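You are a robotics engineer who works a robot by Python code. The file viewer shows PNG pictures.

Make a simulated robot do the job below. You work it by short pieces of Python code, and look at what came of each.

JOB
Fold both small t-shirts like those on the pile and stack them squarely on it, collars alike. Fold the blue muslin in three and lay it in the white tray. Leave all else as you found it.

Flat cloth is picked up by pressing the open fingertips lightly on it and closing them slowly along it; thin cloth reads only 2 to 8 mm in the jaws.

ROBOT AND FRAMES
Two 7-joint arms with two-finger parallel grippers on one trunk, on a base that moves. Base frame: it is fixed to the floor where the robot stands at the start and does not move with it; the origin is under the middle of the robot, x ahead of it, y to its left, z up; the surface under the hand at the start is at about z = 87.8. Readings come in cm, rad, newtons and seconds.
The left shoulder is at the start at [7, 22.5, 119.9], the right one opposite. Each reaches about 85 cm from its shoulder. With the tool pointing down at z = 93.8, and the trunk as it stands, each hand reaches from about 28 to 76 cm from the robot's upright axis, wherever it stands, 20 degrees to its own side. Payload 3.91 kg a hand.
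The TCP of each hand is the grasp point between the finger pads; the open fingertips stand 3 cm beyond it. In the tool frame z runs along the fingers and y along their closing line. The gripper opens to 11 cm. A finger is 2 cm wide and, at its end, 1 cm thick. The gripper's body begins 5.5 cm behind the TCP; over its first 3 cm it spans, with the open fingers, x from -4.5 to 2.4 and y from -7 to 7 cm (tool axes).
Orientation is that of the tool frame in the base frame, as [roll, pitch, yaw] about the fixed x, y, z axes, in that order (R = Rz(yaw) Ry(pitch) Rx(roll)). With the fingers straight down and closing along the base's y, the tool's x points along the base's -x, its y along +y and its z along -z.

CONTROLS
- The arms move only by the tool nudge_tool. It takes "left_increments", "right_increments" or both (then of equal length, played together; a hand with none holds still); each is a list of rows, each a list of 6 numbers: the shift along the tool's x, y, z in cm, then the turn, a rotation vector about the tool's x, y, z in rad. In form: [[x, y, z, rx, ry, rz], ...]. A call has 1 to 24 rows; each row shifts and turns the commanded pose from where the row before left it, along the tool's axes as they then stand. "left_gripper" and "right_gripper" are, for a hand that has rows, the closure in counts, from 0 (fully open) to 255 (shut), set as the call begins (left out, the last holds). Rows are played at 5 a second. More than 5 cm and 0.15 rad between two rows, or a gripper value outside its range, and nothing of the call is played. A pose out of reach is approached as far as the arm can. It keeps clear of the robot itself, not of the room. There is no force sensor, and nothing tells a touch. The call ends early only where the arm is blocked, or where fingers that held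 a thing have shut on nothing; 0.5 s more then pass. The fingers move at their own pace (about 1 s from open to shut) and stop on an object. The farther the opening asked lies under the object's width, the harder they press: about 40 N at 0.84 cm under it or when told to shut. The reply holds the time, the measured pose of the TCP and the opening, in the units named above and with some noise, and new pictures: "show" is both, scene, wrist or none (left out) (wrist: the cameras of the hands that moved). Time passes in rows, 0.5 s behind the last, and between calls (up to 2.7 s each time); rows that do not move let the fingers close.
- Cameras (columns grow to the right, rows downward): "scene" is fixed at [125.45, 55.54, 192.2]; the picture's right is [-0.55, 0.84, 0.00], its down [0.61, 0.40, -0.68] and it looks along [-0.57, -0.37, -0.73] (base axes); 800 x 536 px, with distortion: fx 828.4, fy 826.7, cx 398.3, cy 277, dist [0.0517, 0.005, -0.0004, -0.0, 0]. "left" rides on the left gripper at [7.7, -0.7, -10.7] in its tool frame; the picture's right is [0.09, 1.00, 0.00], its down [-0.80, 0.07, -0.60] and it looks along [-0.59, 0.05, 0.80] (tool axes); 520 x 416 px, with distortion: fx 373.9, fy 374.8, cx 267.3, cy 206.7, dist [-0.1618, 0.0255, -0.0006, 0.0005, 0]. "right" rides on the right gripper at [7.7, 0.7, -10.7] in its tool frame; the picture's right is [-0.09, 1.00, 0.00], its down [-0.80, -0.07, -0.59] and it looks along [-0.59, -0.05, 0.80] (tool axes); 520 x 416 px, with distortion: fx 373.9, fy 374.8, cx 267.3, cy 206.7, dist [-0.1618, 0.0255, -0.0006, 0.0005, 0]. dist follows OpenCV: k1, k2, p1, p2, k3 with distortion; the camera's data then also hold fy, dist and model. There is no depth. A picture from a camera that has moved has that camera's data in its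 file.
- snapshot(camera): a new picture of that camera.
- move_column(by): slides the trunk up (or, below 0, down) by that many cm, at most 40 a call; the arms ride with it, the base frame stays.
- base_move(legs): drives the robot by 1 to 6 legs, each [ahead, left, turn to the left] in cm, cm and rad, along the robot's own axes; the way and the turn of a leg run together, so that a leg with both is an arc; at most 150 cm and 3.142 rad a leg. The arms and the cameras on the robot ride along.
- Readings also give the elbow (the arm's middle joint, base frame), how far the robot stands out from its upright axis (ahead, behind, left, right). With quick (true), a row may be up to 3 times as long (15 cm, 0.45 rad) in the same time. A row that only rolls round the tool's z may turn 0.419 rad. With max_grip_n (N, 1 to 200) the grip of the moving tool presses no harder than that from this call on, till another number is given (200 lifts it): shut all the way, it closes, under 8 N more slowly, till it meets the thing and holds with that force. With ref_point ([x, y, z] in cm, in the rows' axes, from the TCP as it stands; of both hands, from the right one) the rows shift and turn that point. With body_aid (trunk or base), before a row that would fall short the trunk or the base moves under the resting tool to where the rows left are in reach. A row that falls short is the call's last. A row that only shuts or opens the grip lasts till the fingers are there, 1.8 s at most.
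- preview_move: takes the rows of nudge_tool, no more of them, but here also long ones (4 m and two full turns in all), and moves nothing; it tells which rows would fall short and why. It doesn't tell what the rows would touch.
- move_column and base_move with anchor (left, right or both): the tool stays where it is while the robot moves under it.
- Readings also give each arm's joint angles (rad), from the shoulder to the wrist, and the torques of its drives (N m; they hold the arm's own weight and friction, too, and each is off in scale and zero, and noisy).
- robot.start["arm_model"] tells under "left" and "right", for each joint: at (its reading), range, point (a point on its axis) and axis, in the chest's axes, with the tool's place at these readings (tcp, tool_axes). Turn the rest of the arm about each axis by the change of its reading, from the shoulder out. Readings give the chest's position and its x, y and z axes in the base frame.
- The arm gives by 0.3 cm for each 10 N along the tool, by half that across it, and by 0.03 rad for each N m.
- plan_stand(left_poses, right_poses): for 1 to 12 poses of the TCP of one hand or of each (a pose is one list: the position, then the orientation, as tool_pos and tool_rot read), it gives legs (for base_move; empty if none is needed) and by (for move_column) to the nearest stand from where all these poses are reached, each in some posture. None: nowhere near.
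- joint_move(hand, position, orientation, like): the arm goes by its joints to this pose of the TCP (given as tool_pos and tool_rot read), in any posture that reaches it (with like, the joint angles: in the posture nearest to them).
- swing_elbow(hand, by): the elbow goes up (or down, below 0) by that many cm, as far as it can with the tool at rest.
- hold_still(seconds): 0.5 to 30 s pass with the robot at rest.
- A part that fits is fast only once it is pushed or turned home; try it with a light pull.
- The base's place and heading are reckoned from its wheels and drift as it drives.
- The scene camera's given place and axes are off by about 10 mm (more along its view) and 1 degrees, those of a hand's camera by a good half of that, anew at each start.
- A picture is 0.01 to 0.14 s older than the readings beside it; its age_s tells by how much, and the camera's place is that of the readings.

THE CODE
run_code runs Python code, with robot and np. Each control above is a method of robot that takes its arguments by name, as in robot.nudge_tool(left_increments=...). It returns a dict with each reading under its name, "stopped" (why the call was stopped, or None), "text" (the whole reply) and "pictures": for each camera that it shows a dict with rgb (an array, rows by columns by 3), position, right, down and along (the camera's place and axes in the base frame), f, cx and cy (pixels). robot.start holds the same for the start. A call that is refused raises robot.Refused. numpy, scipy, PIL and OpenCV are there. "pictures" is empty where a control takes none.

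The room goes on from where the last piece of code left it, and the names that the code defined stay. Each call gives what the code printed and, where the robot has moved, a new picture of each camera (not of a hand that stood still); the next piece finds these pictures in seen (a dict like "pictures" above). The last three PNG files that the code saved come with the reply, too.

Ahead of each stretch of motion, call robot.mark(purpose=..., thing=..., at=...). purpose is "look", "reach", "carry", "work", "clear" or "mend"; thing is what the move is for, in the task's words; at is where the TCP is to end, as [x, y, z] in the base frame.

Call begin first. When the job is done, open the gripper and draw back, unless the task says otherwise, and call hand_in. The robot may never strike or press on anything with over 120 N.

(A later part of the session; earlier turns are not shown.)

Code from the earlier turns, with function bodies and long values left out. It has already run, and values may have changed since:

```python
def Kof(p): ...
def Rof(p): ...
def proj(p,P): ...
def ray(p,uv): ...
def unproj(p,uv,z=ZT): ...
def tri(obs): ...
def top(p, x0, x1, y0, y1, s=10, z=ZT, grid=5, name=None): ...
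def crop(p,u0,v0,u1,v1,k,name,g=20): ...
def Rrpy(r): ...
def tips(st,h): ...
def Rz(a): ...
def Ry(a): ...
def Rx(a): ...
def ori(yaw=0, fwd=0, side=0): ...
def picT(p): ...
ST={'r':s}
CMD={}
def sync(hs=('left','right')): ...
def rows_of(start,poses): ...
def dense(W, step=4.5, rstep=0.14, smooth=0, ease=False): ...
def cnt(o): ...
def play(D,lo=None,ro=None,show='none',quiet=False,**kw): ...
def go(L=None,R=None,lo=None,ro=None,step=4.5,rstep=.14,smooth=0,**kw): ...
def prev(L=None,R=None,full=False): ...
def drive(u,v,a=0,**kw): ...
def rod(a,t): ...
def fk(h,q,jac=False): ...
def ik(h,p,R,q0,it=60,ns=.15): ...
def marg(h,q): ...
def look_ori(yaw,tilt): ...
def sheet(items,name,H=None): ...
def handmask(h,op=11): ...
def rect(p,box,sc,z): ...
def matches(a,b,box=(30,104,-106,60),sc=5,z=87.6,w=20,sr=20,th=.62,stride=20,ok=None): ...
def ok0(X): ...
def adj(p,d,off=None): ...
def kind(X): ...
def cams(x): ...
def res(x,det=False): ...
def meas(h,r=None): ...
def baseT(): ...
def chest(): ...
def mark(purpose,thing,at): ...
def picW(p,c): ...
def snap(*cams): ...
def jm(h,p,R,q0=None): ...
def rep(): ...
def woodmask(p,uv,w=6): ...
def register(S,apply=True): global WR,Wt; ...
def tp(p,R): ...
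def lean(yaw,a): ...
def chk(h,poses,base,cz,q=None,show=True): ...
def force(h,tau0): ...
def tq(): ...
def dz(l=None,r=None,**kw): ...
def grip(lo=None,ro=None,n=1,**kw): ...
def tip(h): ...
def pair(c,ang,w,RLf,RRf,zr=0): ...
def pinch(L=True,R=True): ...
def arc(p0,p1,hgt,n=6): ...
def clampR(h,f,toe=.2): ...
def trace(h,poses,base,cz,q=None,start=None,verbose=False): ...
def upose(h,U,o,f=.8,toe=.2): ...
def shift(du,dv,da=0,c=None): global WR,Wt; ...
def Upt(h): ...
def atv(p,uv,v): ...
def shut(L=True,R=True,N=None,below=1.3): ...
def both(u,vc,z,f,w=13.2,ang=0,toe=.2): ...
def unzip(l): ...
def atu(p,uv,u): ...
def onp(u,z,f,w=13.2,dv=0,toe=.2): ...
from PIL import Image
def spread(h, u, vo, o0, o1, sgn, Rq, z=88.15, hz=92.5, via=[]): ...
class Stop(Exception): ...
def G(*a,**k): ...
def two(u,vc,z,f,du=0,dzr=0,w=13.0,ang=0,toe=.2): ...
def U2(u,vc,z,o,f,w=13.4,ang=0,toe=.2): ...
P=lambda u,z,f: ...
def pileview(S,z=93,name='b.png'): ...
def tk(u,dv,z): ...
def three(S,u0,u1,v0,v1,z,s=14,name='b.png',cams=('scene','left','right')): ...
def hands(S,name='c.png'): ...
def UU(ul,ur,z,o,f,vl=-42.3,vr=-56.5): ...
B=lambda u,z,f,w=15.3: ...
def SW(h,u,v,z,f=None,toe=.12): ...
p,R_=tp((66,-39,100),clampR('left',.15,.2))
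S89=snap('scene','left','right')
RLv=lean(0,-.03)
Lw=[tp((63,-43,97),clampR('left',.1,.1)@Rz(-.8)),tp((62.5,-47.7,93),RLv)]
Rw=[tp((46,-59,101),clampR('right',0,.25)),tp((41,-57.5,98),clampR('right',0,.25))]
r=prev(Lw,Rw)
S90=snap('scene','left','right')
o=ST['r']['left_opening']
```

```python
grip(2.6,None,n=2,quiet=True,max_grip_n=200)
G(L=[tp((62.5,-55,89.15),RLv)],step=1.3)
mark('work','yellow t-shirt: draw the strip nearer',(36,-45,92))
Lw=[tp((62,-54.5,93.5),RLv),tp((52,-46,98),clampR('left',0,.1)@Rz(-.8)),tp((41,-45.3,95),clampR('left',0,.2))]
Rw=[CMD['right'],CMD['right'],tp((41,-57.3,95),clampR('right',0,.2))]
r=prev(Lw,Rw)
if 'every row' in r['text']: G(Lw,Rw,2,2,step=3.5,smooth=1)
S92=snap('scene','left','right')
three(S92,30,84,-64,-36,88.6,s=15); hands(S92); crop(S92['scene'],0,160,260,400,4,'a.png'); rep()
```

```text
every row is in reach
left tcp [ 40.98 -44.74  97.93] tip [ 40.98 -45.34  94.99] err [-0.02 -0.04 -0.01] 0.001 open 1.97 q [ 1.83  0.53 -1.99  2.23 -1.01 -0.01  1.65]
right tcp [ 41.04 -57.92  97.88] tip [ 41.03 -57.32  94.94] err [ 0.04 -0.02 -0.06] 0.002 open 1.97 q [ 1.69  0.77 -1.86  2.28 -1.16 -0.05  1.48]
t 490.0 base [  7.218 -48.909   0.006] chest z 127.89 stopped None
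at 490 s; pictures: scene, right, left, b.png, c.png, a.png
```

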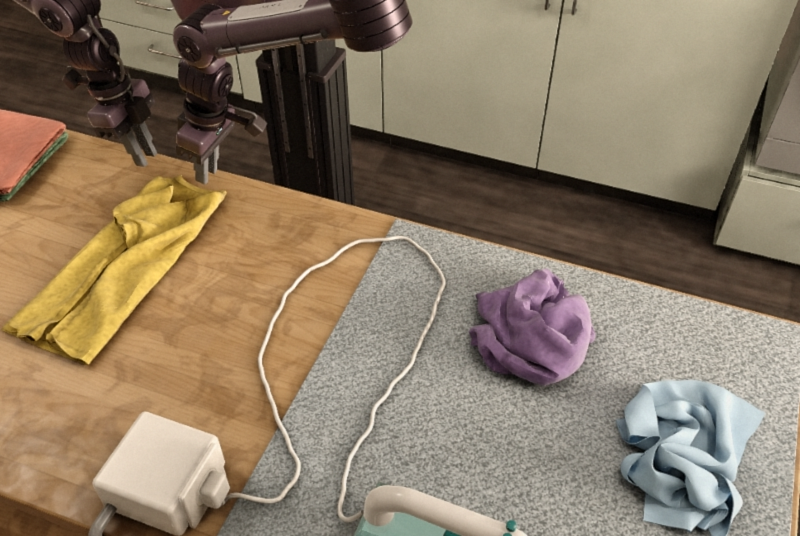

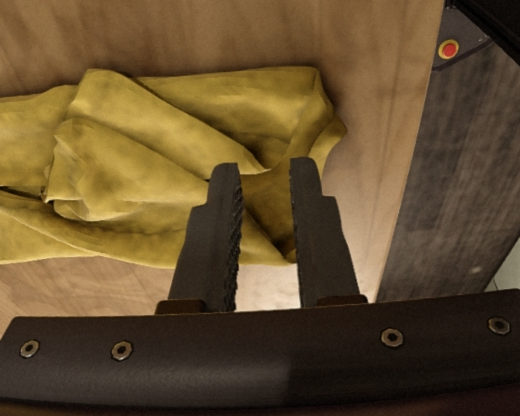

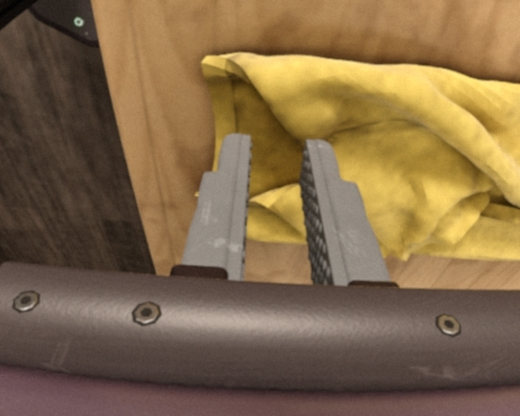

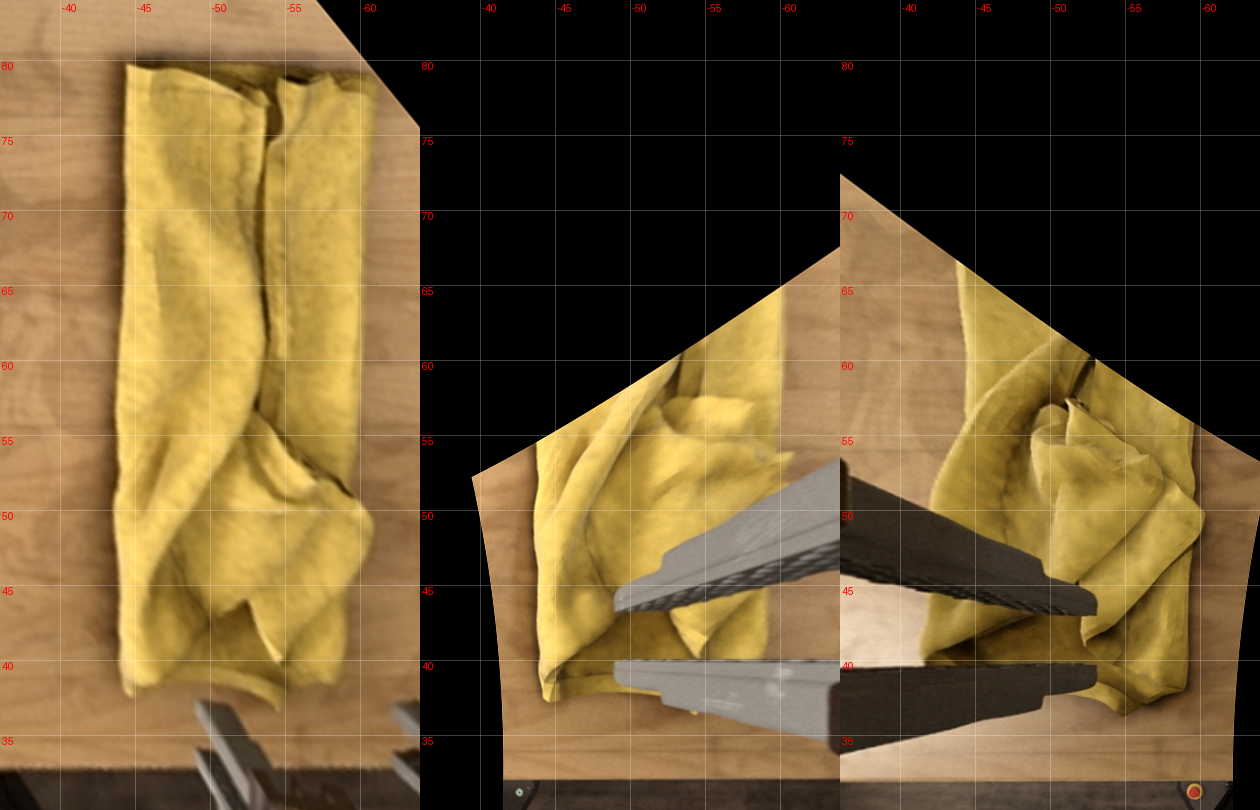

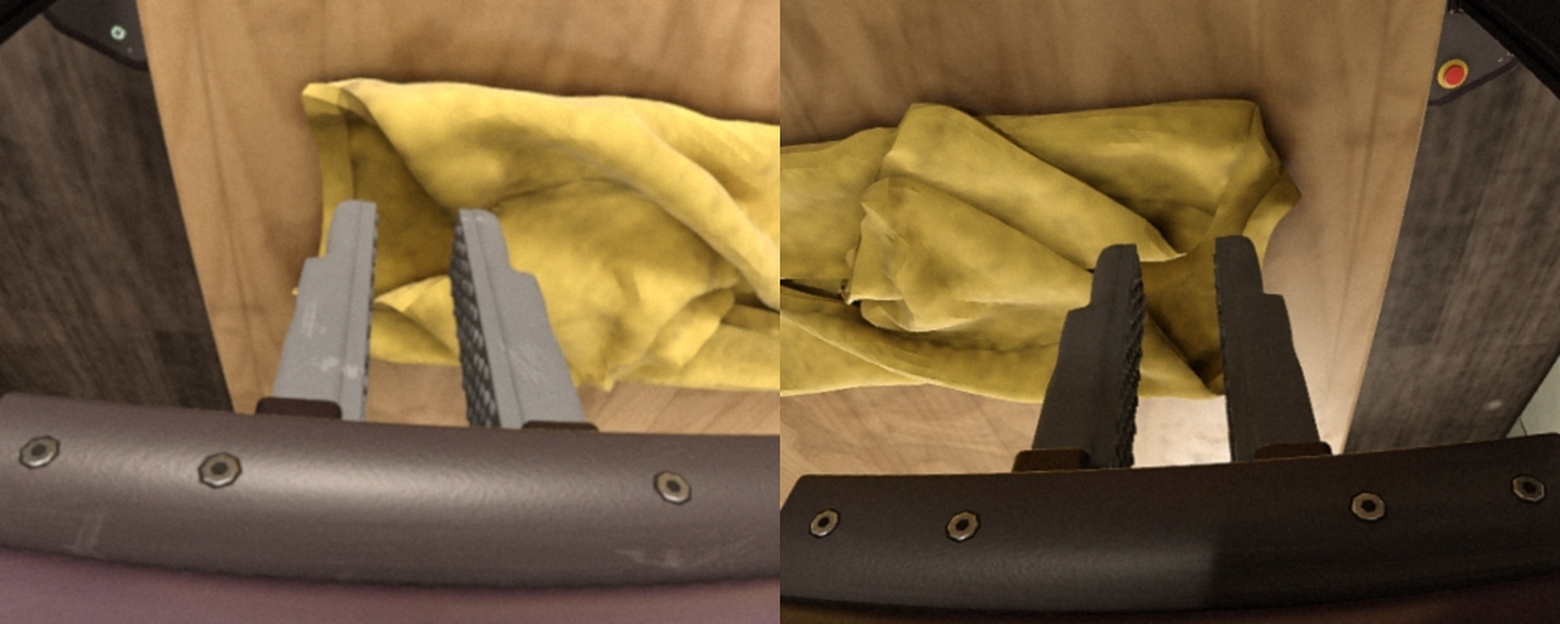

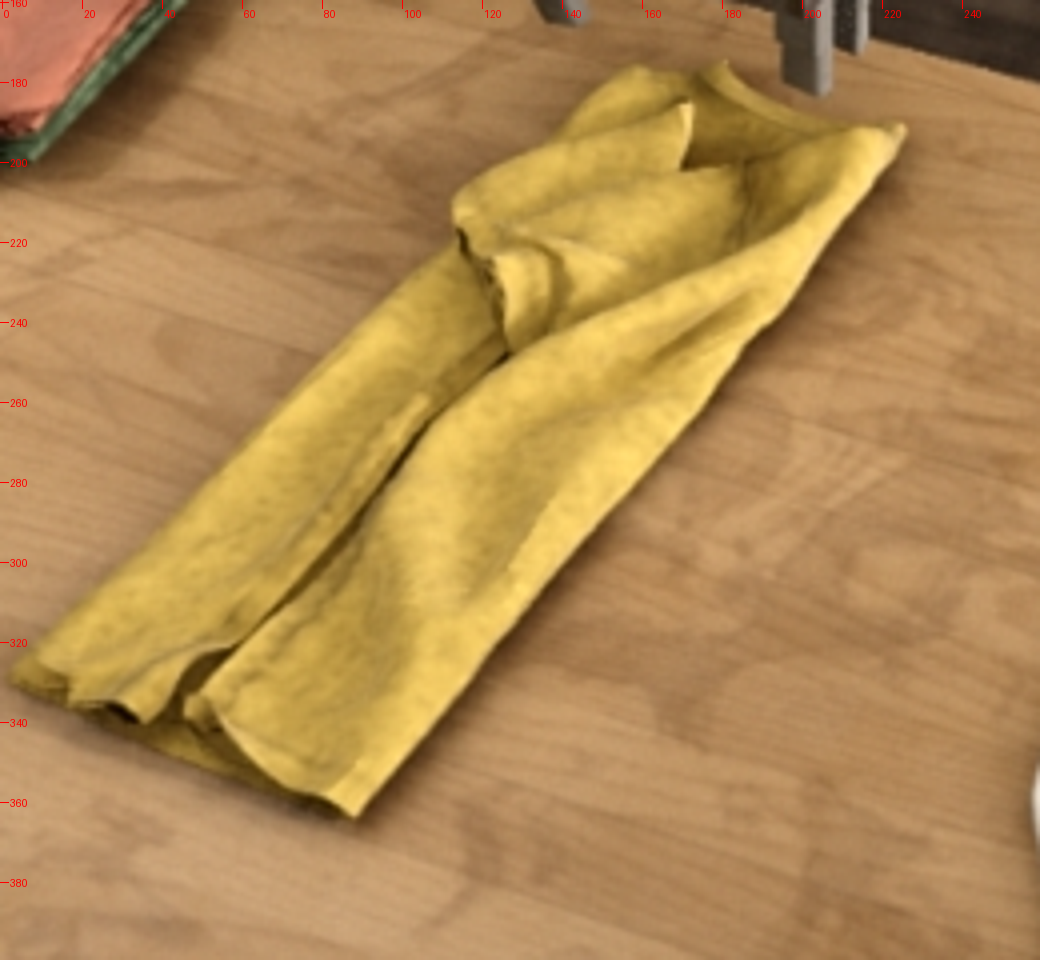

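```python
def LR(ul,vl,ur,vr,z,f=0,toe=.2,zr=None): return tp((ul,vl,z),clampR('left',f,toe)),tp((ur,vr,z if zr is None else zr),clampR('right',f,toe))
G(*unzip([LR(41.3,-44.8,41.3,-57.3,88.5)]),step=2.3); rep()
G(*unzip([LR(35.7,-44.8,36.2,-57.3,88.5)]),step=1.4)
p=[LR(35.7,-44.8,36.2,-57.3,92.5),LR(47,-45.5,47,-57.3,94),LR(47.5,-45.6,47.5,-57.3,88.9,zr=89.1),LR(47.5,-45.6,47.5,-57.3,88.9,zr=89.1),LR(48,-45.6,48,-57.3,93.5),LR(70,-46,70,-58.5,95,.1)]
mark('reach','yellow t-shirt hem corners',(72.5,-45.5,91))
r=prev(*unzip(p))
if 'every row' in r['text']: G(*unzip(p),3.2,3.2,step=[3,4.5,2.5,1,3,4.5])
S93=snap('scene','left','right')
three(S93,28,80,-64,-38,88.6,s=17); hands(S93); crop(S93['scene'],0,140,260,380,4,'a.png'); rep()
```

```text
left tcp [ 41.31 -44.19  91.39] tip [ 41.31 -44.78  88.45] err [ 0.01  0.02 -0.05] 0.002 open 1.97 q [ 1.68  0.51 -2.09  2.12 -0.92 -0.15  1.52]
right tcp [ 41.3  -57.93  91.39] tip [ 41.3  -57.34  88.45] err [ 0.   -0.03 -0.05] 0.004 open 1.94 q [ 1.56  0.73 -1.97  2.17 -1.03 -0.2   1.36]
t 491.1 base [  7.218 -48.909   0.006] chest z 128.01 stopped None
every row is in reach
left tcp [ 69.71 -45.45  97.79] tip [ 70.   -46.04  94.86] err [ 0.01 -0.04 -0.14] 0.004 open 3.2 q [ 1.75  0.16 -2.1   1.09 -0.96  0.4   1.04]
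right tcp [ 69.81 -59.08  97.82] tip [ 70.12 -58.49  94.89] err [ 0.11  0.02 -0.11] 0.007 open 3.16 q [ 1.68  0.36 -1.94  1.16 -1.08  0.28  0.85]
t 496.1 base [  7.218 -48.909   0.006] chest z 128.01 stopped None
at 496 s; pictures: scene, right, left, b.png, c.png, a.png
```

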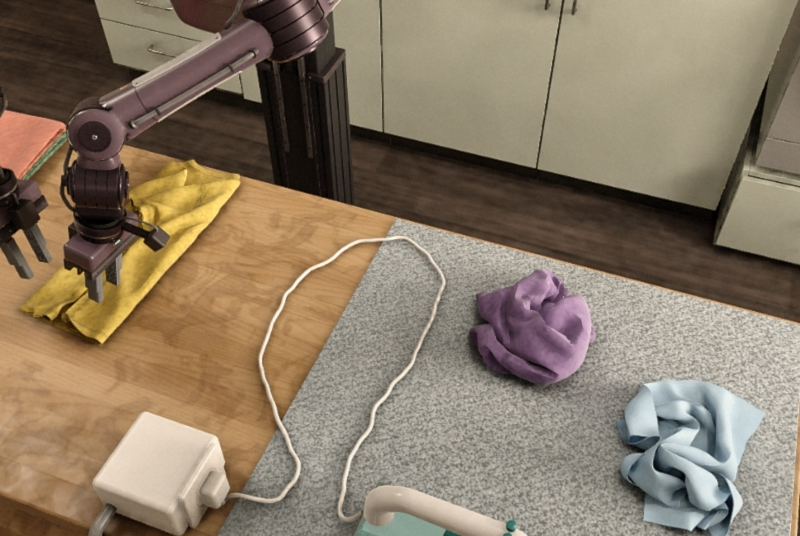

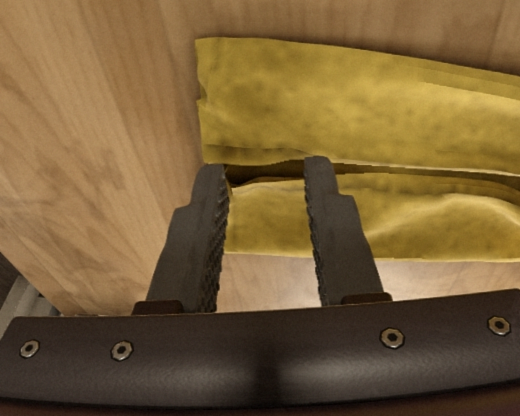

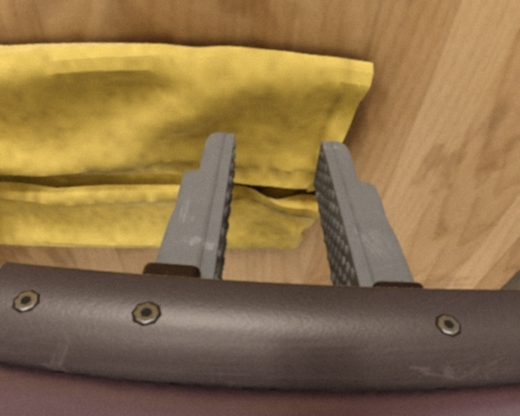

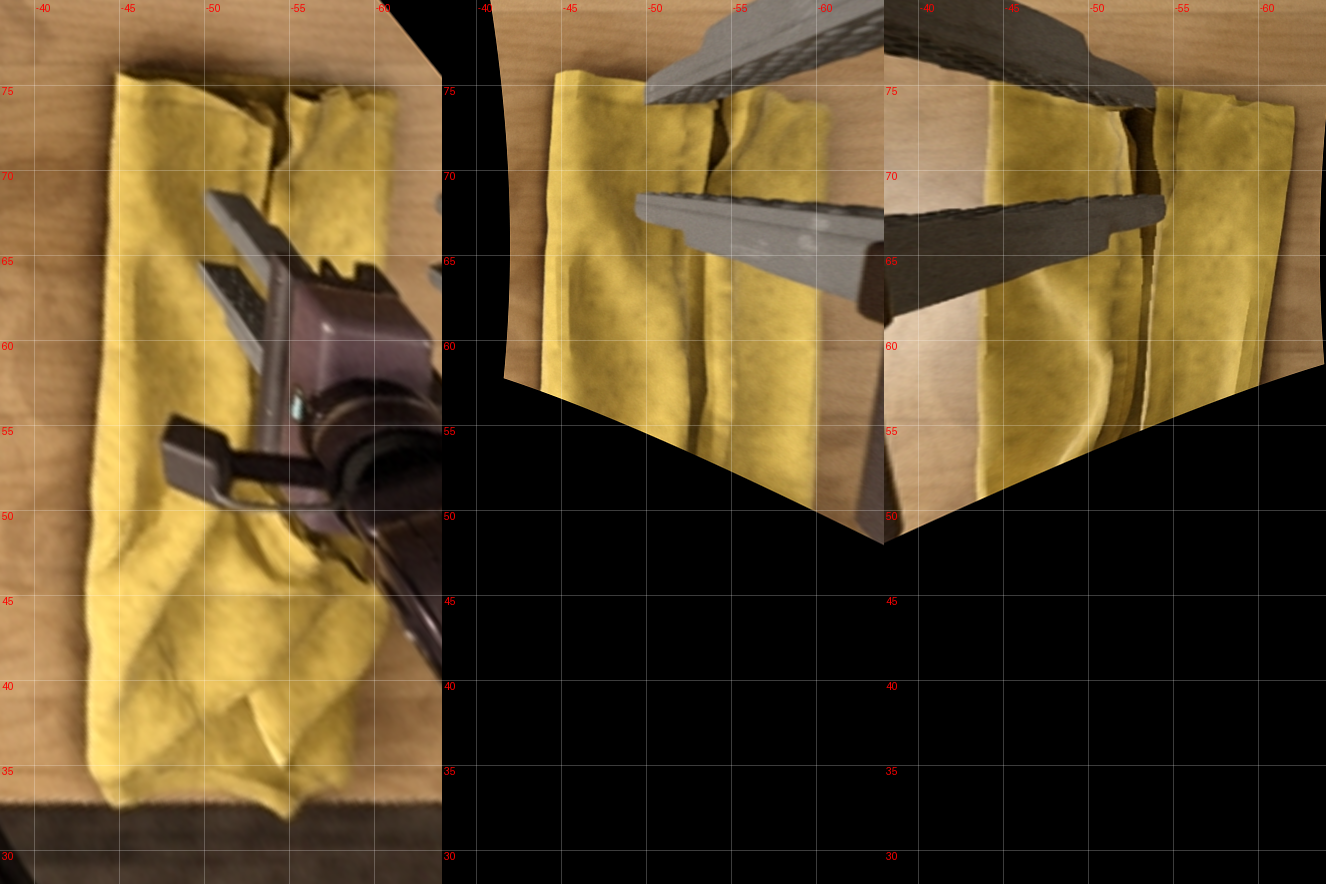

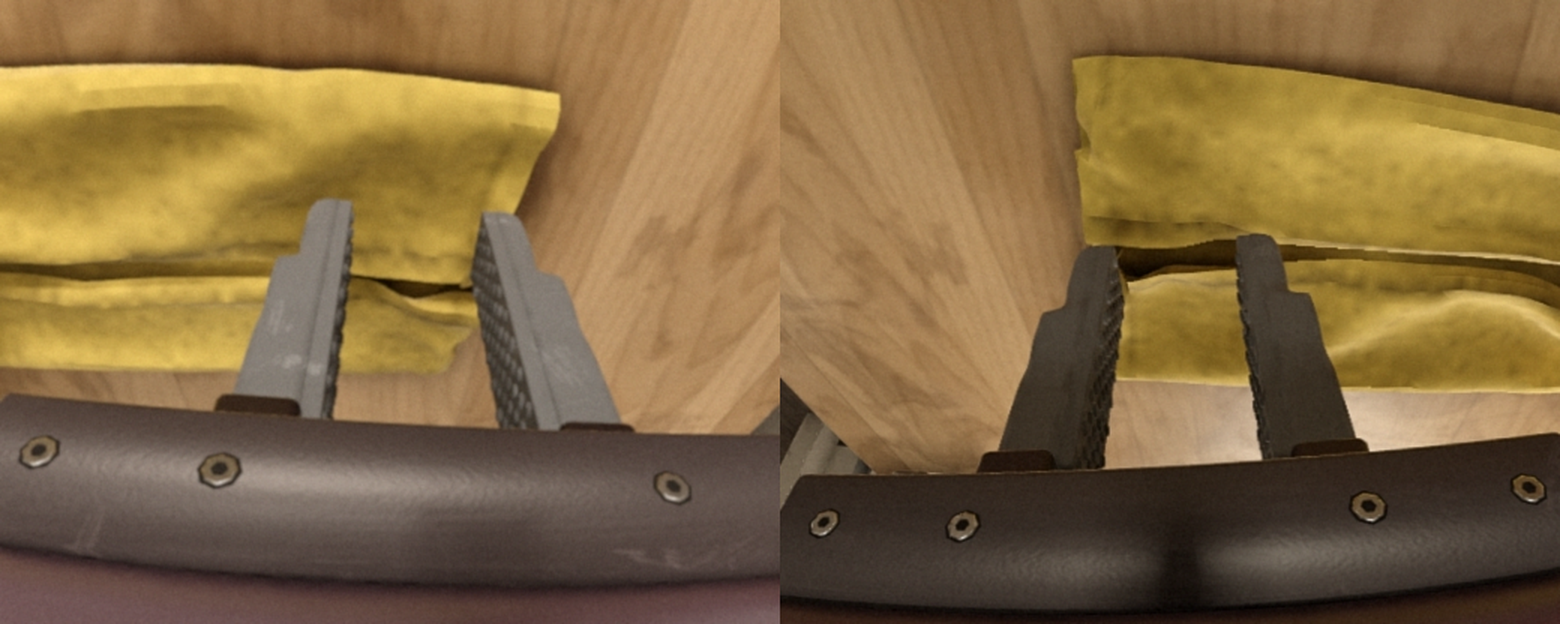

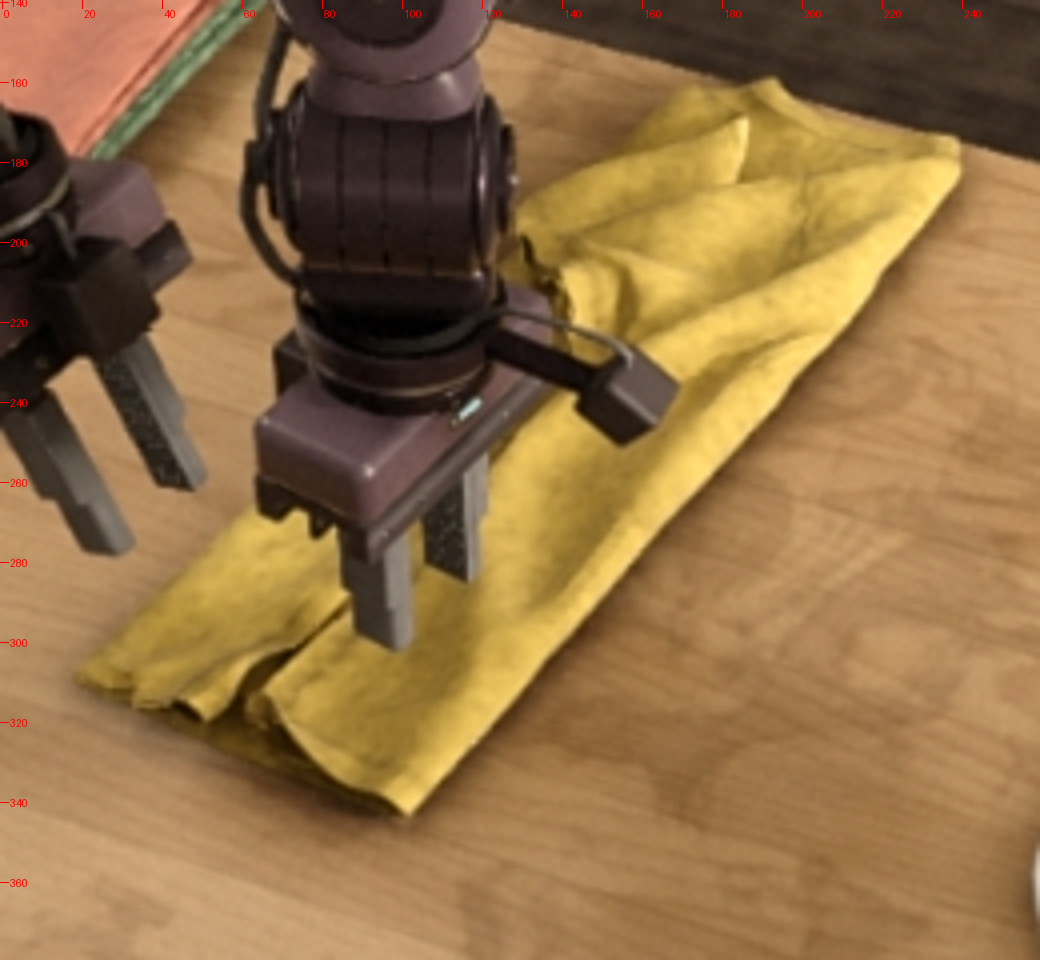

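```python
for f_ in (0,-.06,-.12):
    print(f_); prev(*unzip([LR(74.1,-47.3,73.1,-58.7,92,f_),LR(74.1,-47.3,73.1,-58.7,88.1,f_)]))
```

```text
0
every row is in reach
-0.06
left hand would fall short: row 1, 2 (row 1: joint 3 at its end (1 is at the shoulder); short by 0.7 cm and 0.017 rad; another posture of the arm reaches the last pose; with body_aid the robot looks for a place from which the rows are in reach)
-0.12
left hand would fall short: row 1, 2 (row 1: joint 3 at its end (1 is at the shoulder); short by 1.5 cm and 0.052 rad; the last pose is in reach with the trunk moved by -5.0 cm; with body_aid the robot looks for a place from which the rows are in reach)
right hand would fall short: row 2 (row 2: joint 3 at its end (1 is at the shoulder); short by 3.1 cm and 0.017 rad; another posture of the arm reaches the last pose; with body_aid the robot looks for a place from which the rows are in reach)
at 496 s; pictures: scene
```

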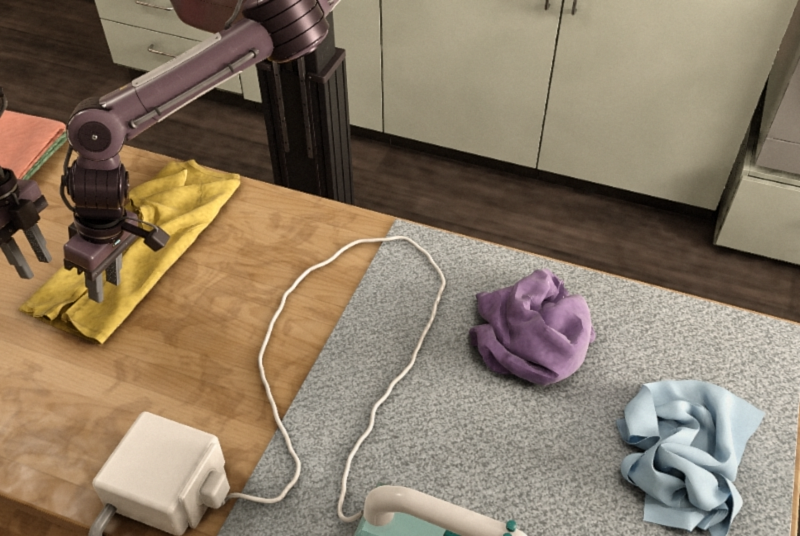

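```python
drive(8.4,-52.8,0)
p=[LR(74.0,-47.3,73.0,-58.7,92,-.08),LR(74.0,-47.3,73.0,-58.7,88.05,-.08)]
r=prev(*unzip(p))
if 'every row' in r['text']:
    G(*unzip(p[:1]),3.4,3.4,step=3)
    S94=snap('scene','left','right')
    three(S94,64,80,-66,-40,88.3,s=18); hands(S94)
```

```text
left tcp [ 70.98 -49.95  97.76] tip [ 71.26 -50.53  94.83] err [0. 0. 0.] 0.0 open 3.2 q [ 1.75  0.15 -2.1   1.09 -0.96  0.41  1.04]
right tcp [ 70.97 -63.57  97.73] tip [ 71.28 -62.98  94.81] err [0. 0. 0.] 0.0 open 3.16 q [ 1.68  0.36 -1.94  1.16 -1.08  0.28  0.85]
t 497.6 base [  8.856 -52.861  -0.004] chest z 128.01 stopped None
every row is in reach
at 499 s; pictures: scene, right, left, _right.png, b.png, c.png
```

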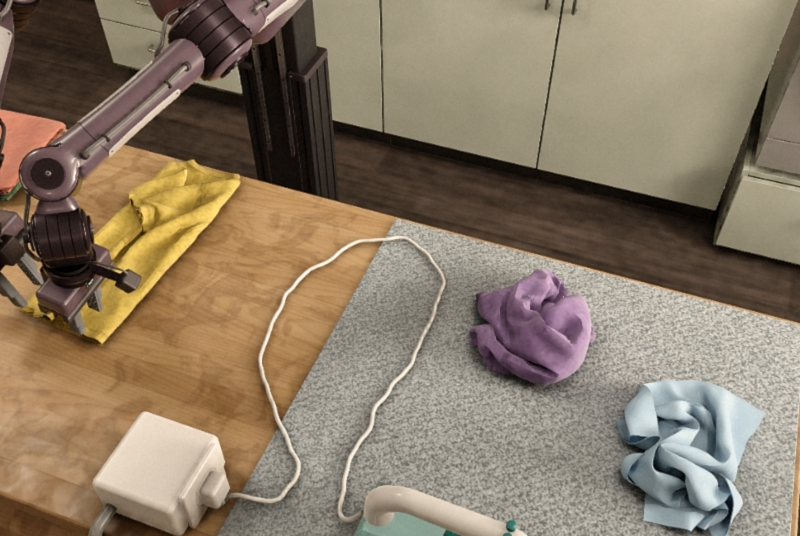

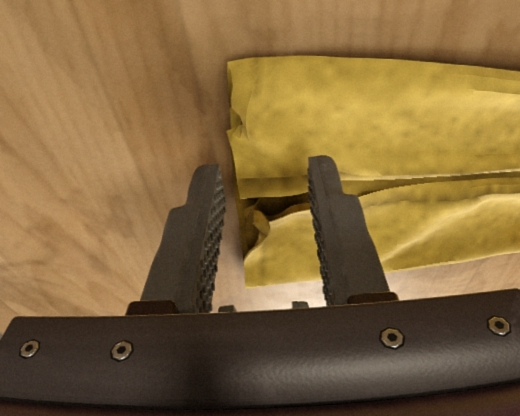

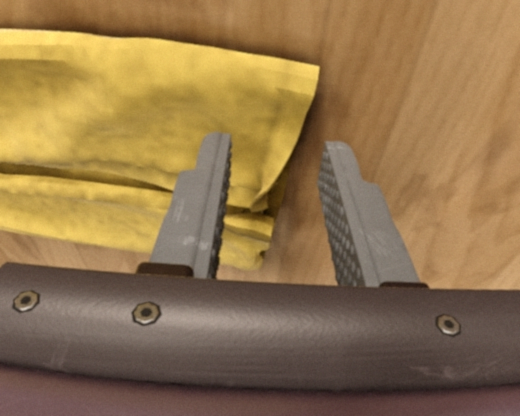

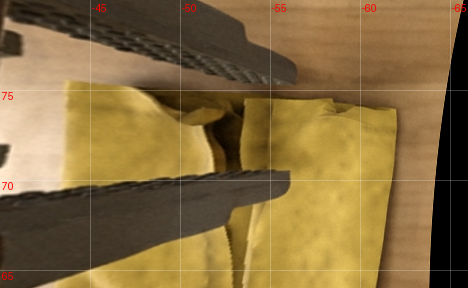

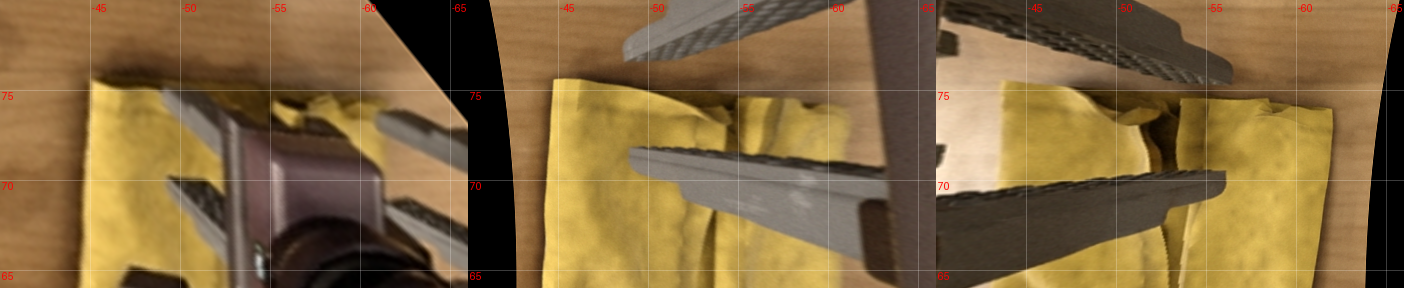

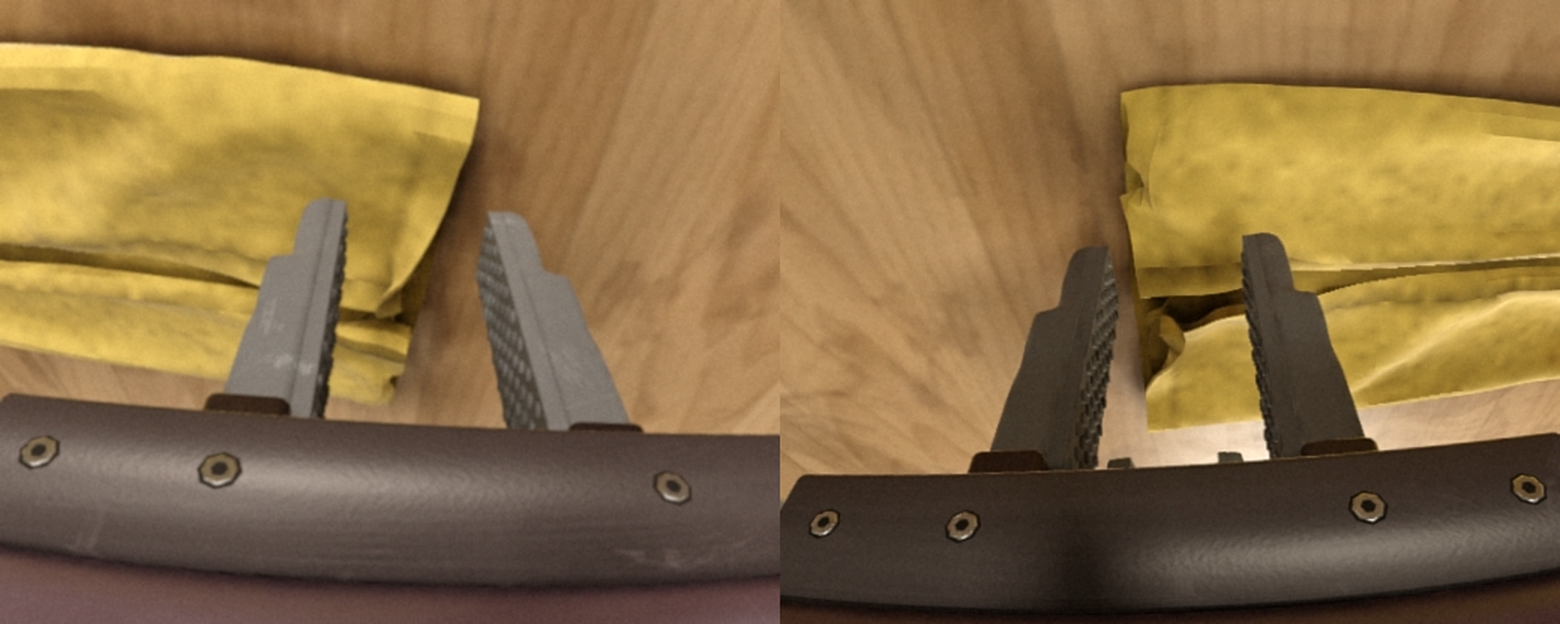

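```python
G(*unzip([LR(74.1,-47.3,73.1,-58.7,88.12,-.08)]),step=2); rep()
shut(N=10,below=.9)
S95=snap('scene','left','right')
hands(S95); top(S95['scene'],28,80,-66,-38,s=17,z=88.4,name='b.png')
```

```text
left tcp [ 74.43 -46.52  91.14] tip [ 74.21 -47.11  88.21] err [0.1  0.19 0.09] 0.003 open 3.47 q [ 1.49 -0.16 -2.52  0.37 -0.84  0.99  0.96]
right tcp [ 73.49 -58.93  91.13] tip [ 73.25 -58.33  88.2 ] err [0.15 0.37 0.08] 0.003 open 3.47 q [ 1.48 -0.17 -2.42  0.35 -0.98  0.92  0.83]
t 499.8 base [  8.848 -52.849  -0.004] chest z 128.03 stopped None
left tcp [ 74.5  -46.55  91.26] tip [ 74.25 -47.16  88.33] err [0.16 0.15 0.21] 0.006 open 0.34 q [ 1.49 -0.17 -2.55  0.35 -0.82  1.02  0.98]
right tcp [ 73.46 -58.92  91.15] tip [ 73.22 -58.34  88.22] err [0.12 0.37 0.1 ] 0.006 open 0.34 q [ 1.48 -0.18 -2.44  0.34 -0.97  0.94  0.84]
t 503.1 base [  8.848 -52.849  -0.004] chest z 128.03 stopped None
at 503 s; pictures: scene, right, left, c.png, b.png
```

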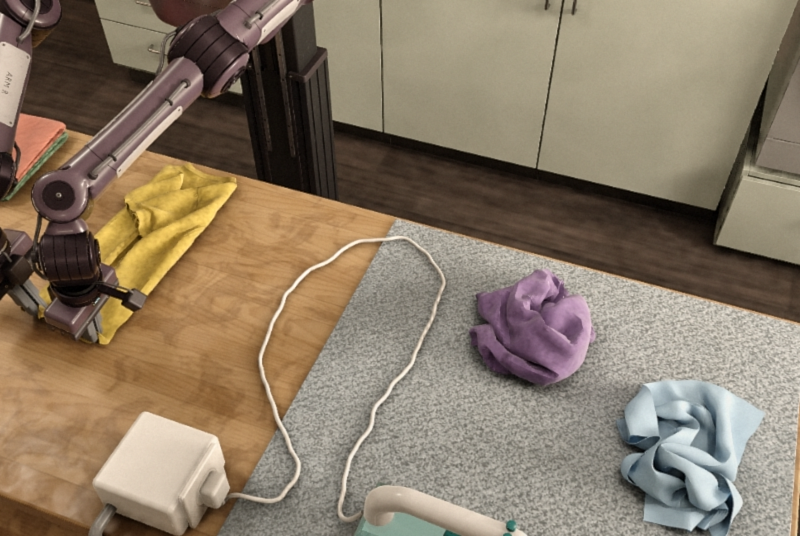

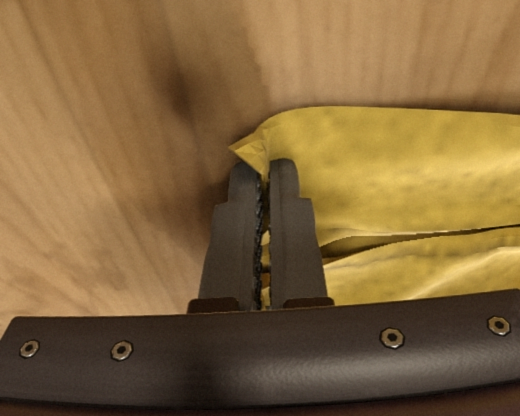

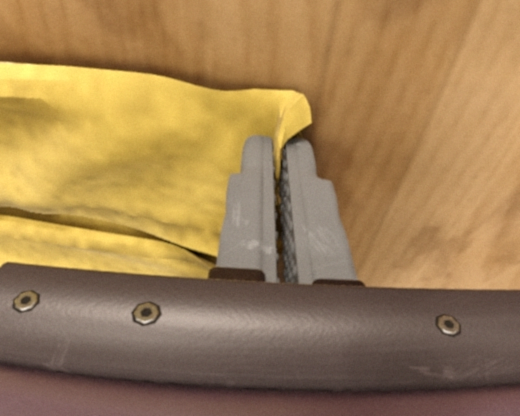

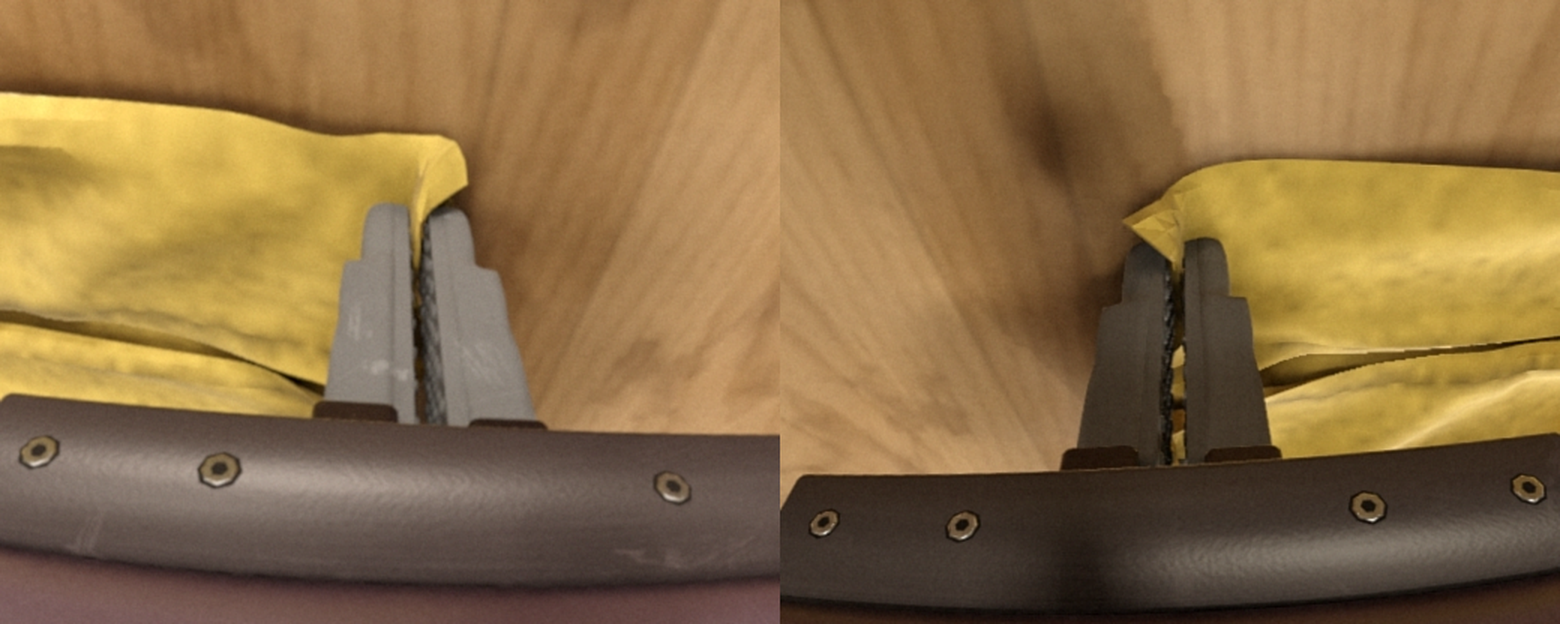

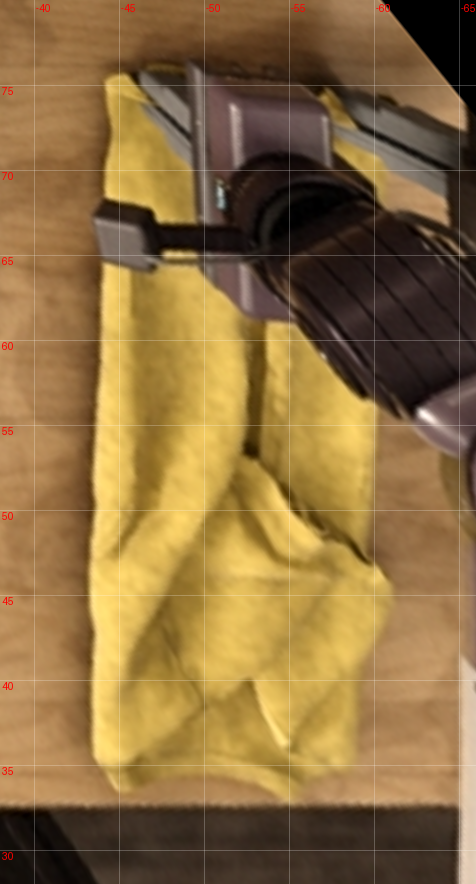

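```python
mark('work','yellow t-shirt: fold the hem over the collar',(34,-45,92))
H=lambda u,vc,z,f,w=11.5,ang=-.08: both(u,vc,z,f,w,ang)
p=[H(73.3,-52.9,92,0),H(71.5,-52.8,97,0)]
G(*unzip(p),0,0,step=1.8,smooth=1,max_grip_n=25); rep()
S96=snap('scene','left','right')
hands(S96); crop(S96['scene'],0,160,260,400,4,'a.png')
```

```text
left tcp [ 71.8  -46.35 100.21] tip [ 71.74 -46.95  97.27] err [-0.21  0.13  0.27] 0.006 open 0.31 q [ 1.79  0.12 -2.18  0.94 -1.03  0.65  0.87]
right tcp [ 70.79 -58.9  100.13] tip [ 70.83 -58.3   97.19] err [-0.21  0.23  0.19] 0.002 open 0.31 q [ 1.67  0.19 -1.86  0.95 -1.25  0.36  0.88]
t 505.5 base [  8.848 -52.849  -0.004] chest z 128.1 stopped None
at 506 s; pictures: scene, right, left, c.png, a.png
```

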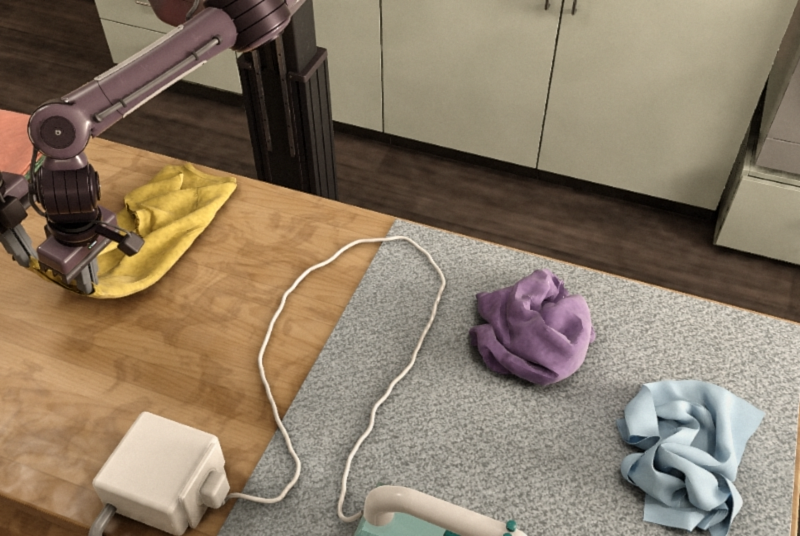

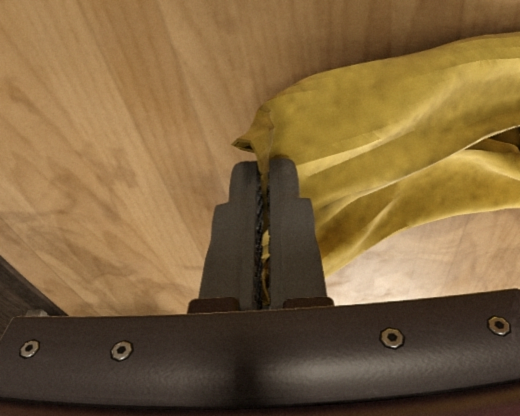

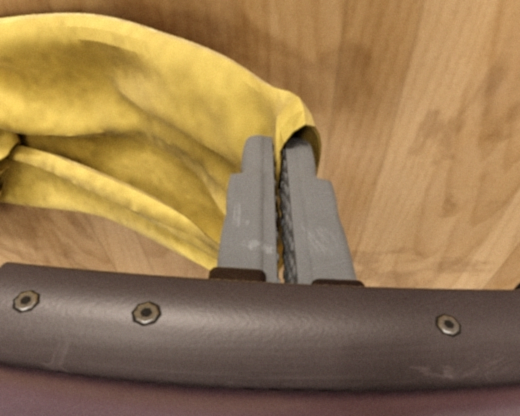

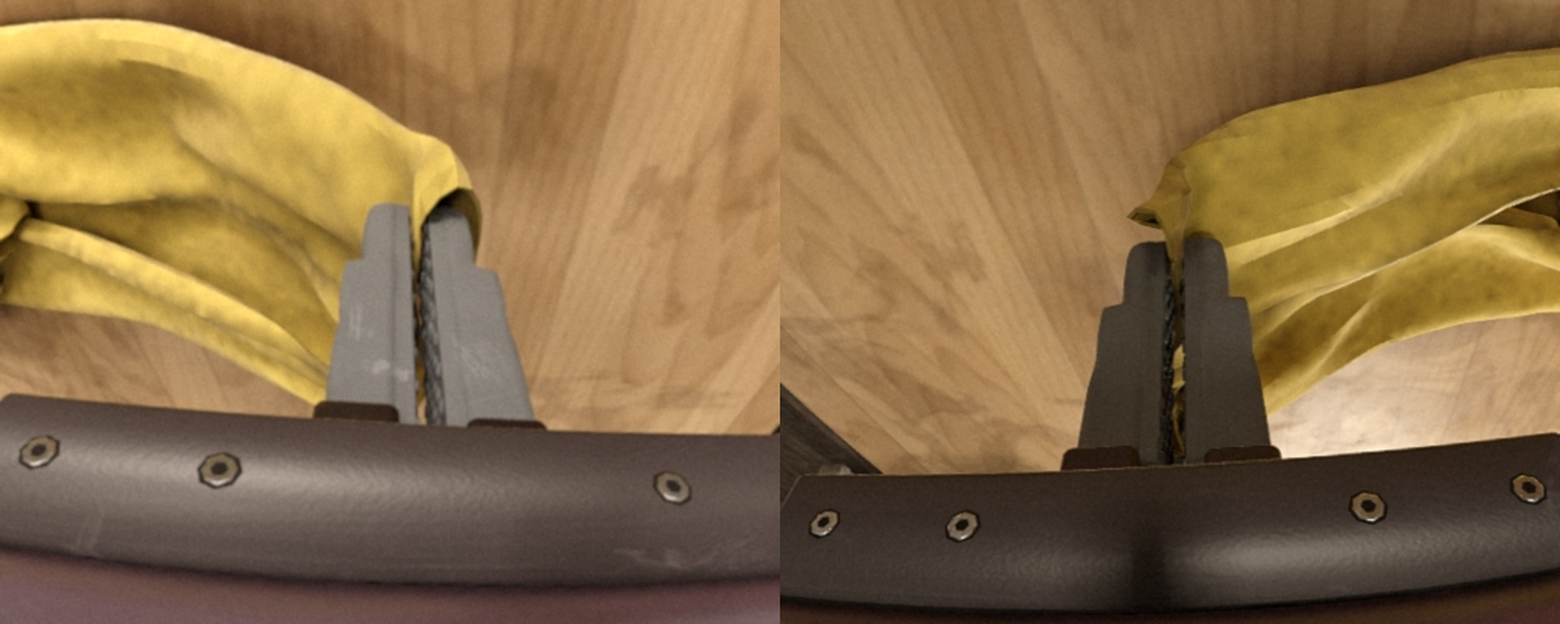

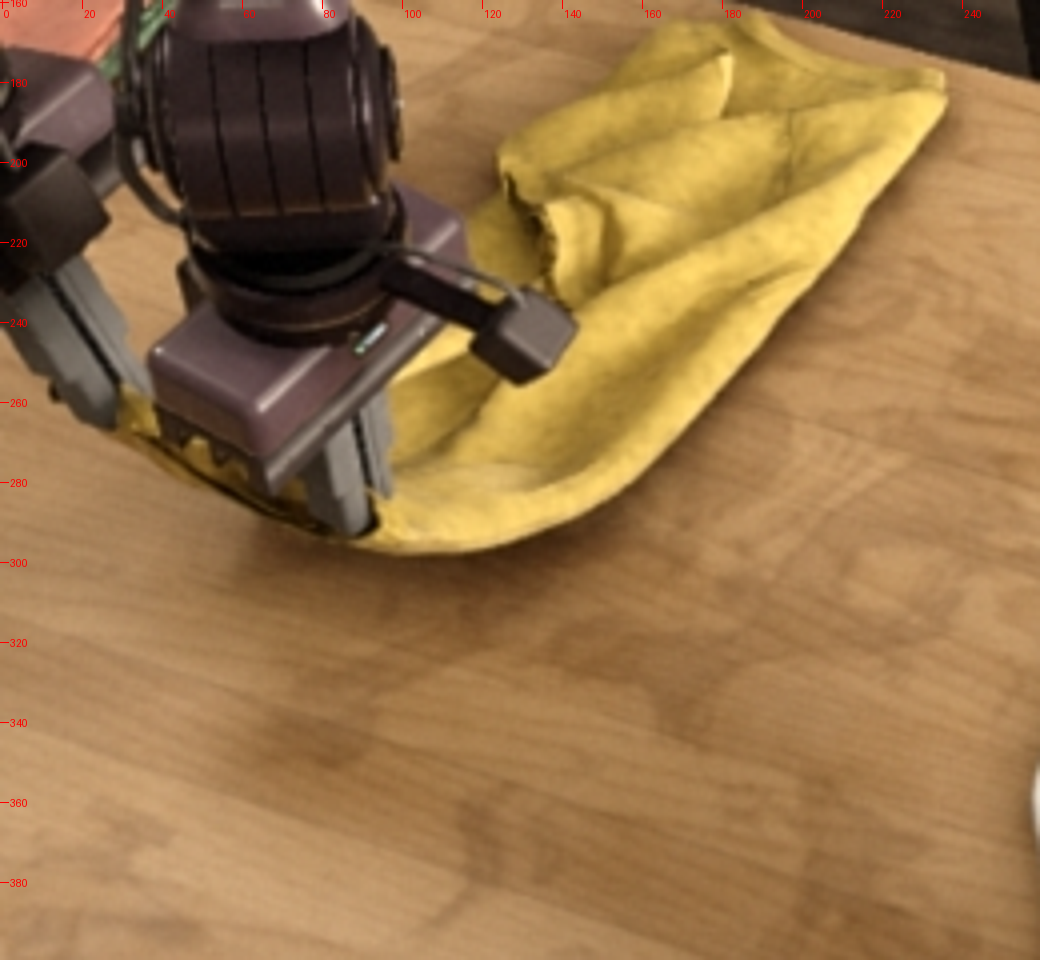

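```python
G(*unzip([H(66.5,-52.6,103.3,.05)]),step=2.2)
drive(-14.5,-51.6,0)
p=[H(39.5,-51.2,98.5,.35,ang=-.05),H(37,-51.1,94,.55,ang=-.04),H(36.2,-51.1,90.8,.65,ang=-.03)]
r=prev(*unzip(p))
if 'every row' in r['text']: G(*unzip(p),step=2,smooth=1)
S97=snap('scene','left','right')
hands(S97); crop(S97['scene'],80,80,320,300,4,'a.png'); top(S97['scene'],26,64,-66,-36,s=20,z=89.3,name='b.png'); rep()
```

```text
left tcp [ 43.91 -44.36 106.49] tip [ 44.02 -44.97 103.56] err [0. 0. 0.] 0.0 open 0.31 q [ 1.95  0.35 -2.04  1.37 -1.09  0.48  1.  ]
right tcp [ 43.04 -57.02 106.47] tip [ 43.24 -56.44 103.53] err [0. 0. 0.] 0.0 open 0.31 q [ 1.83  0.38 -1.83  1.39 -1.25  0.3   1.12]
t 509.6 base [-13.625 -51.457  -0.001] chest z 128.03 stopped None
every row is in reach
left tcp [ 34.83 -44.69  93.1 ] tip [ 36.59 -45.35  90.76] err [ 0.22  0.01 -0.04] 0.004 open 0.31 q [ 1.7   0.59 -2.21  2.03 -0.56 -0.69  1.07]
right tcp [ 34.41 -57.28  93.15] tip [ 36.2  -56.74  90.8 ] err [0.18 0.11 0.01] 0.004 open 0.31 q [ 1.59  0.59 -2.08  2.03 -0.7  -0.77  1.16]
t 512.6 base [-13.615 -51.459  -0.001] chest z 128.02 stopped None
at 513 s; pictures: scene, right, left, c.png, a.png, b.png
```

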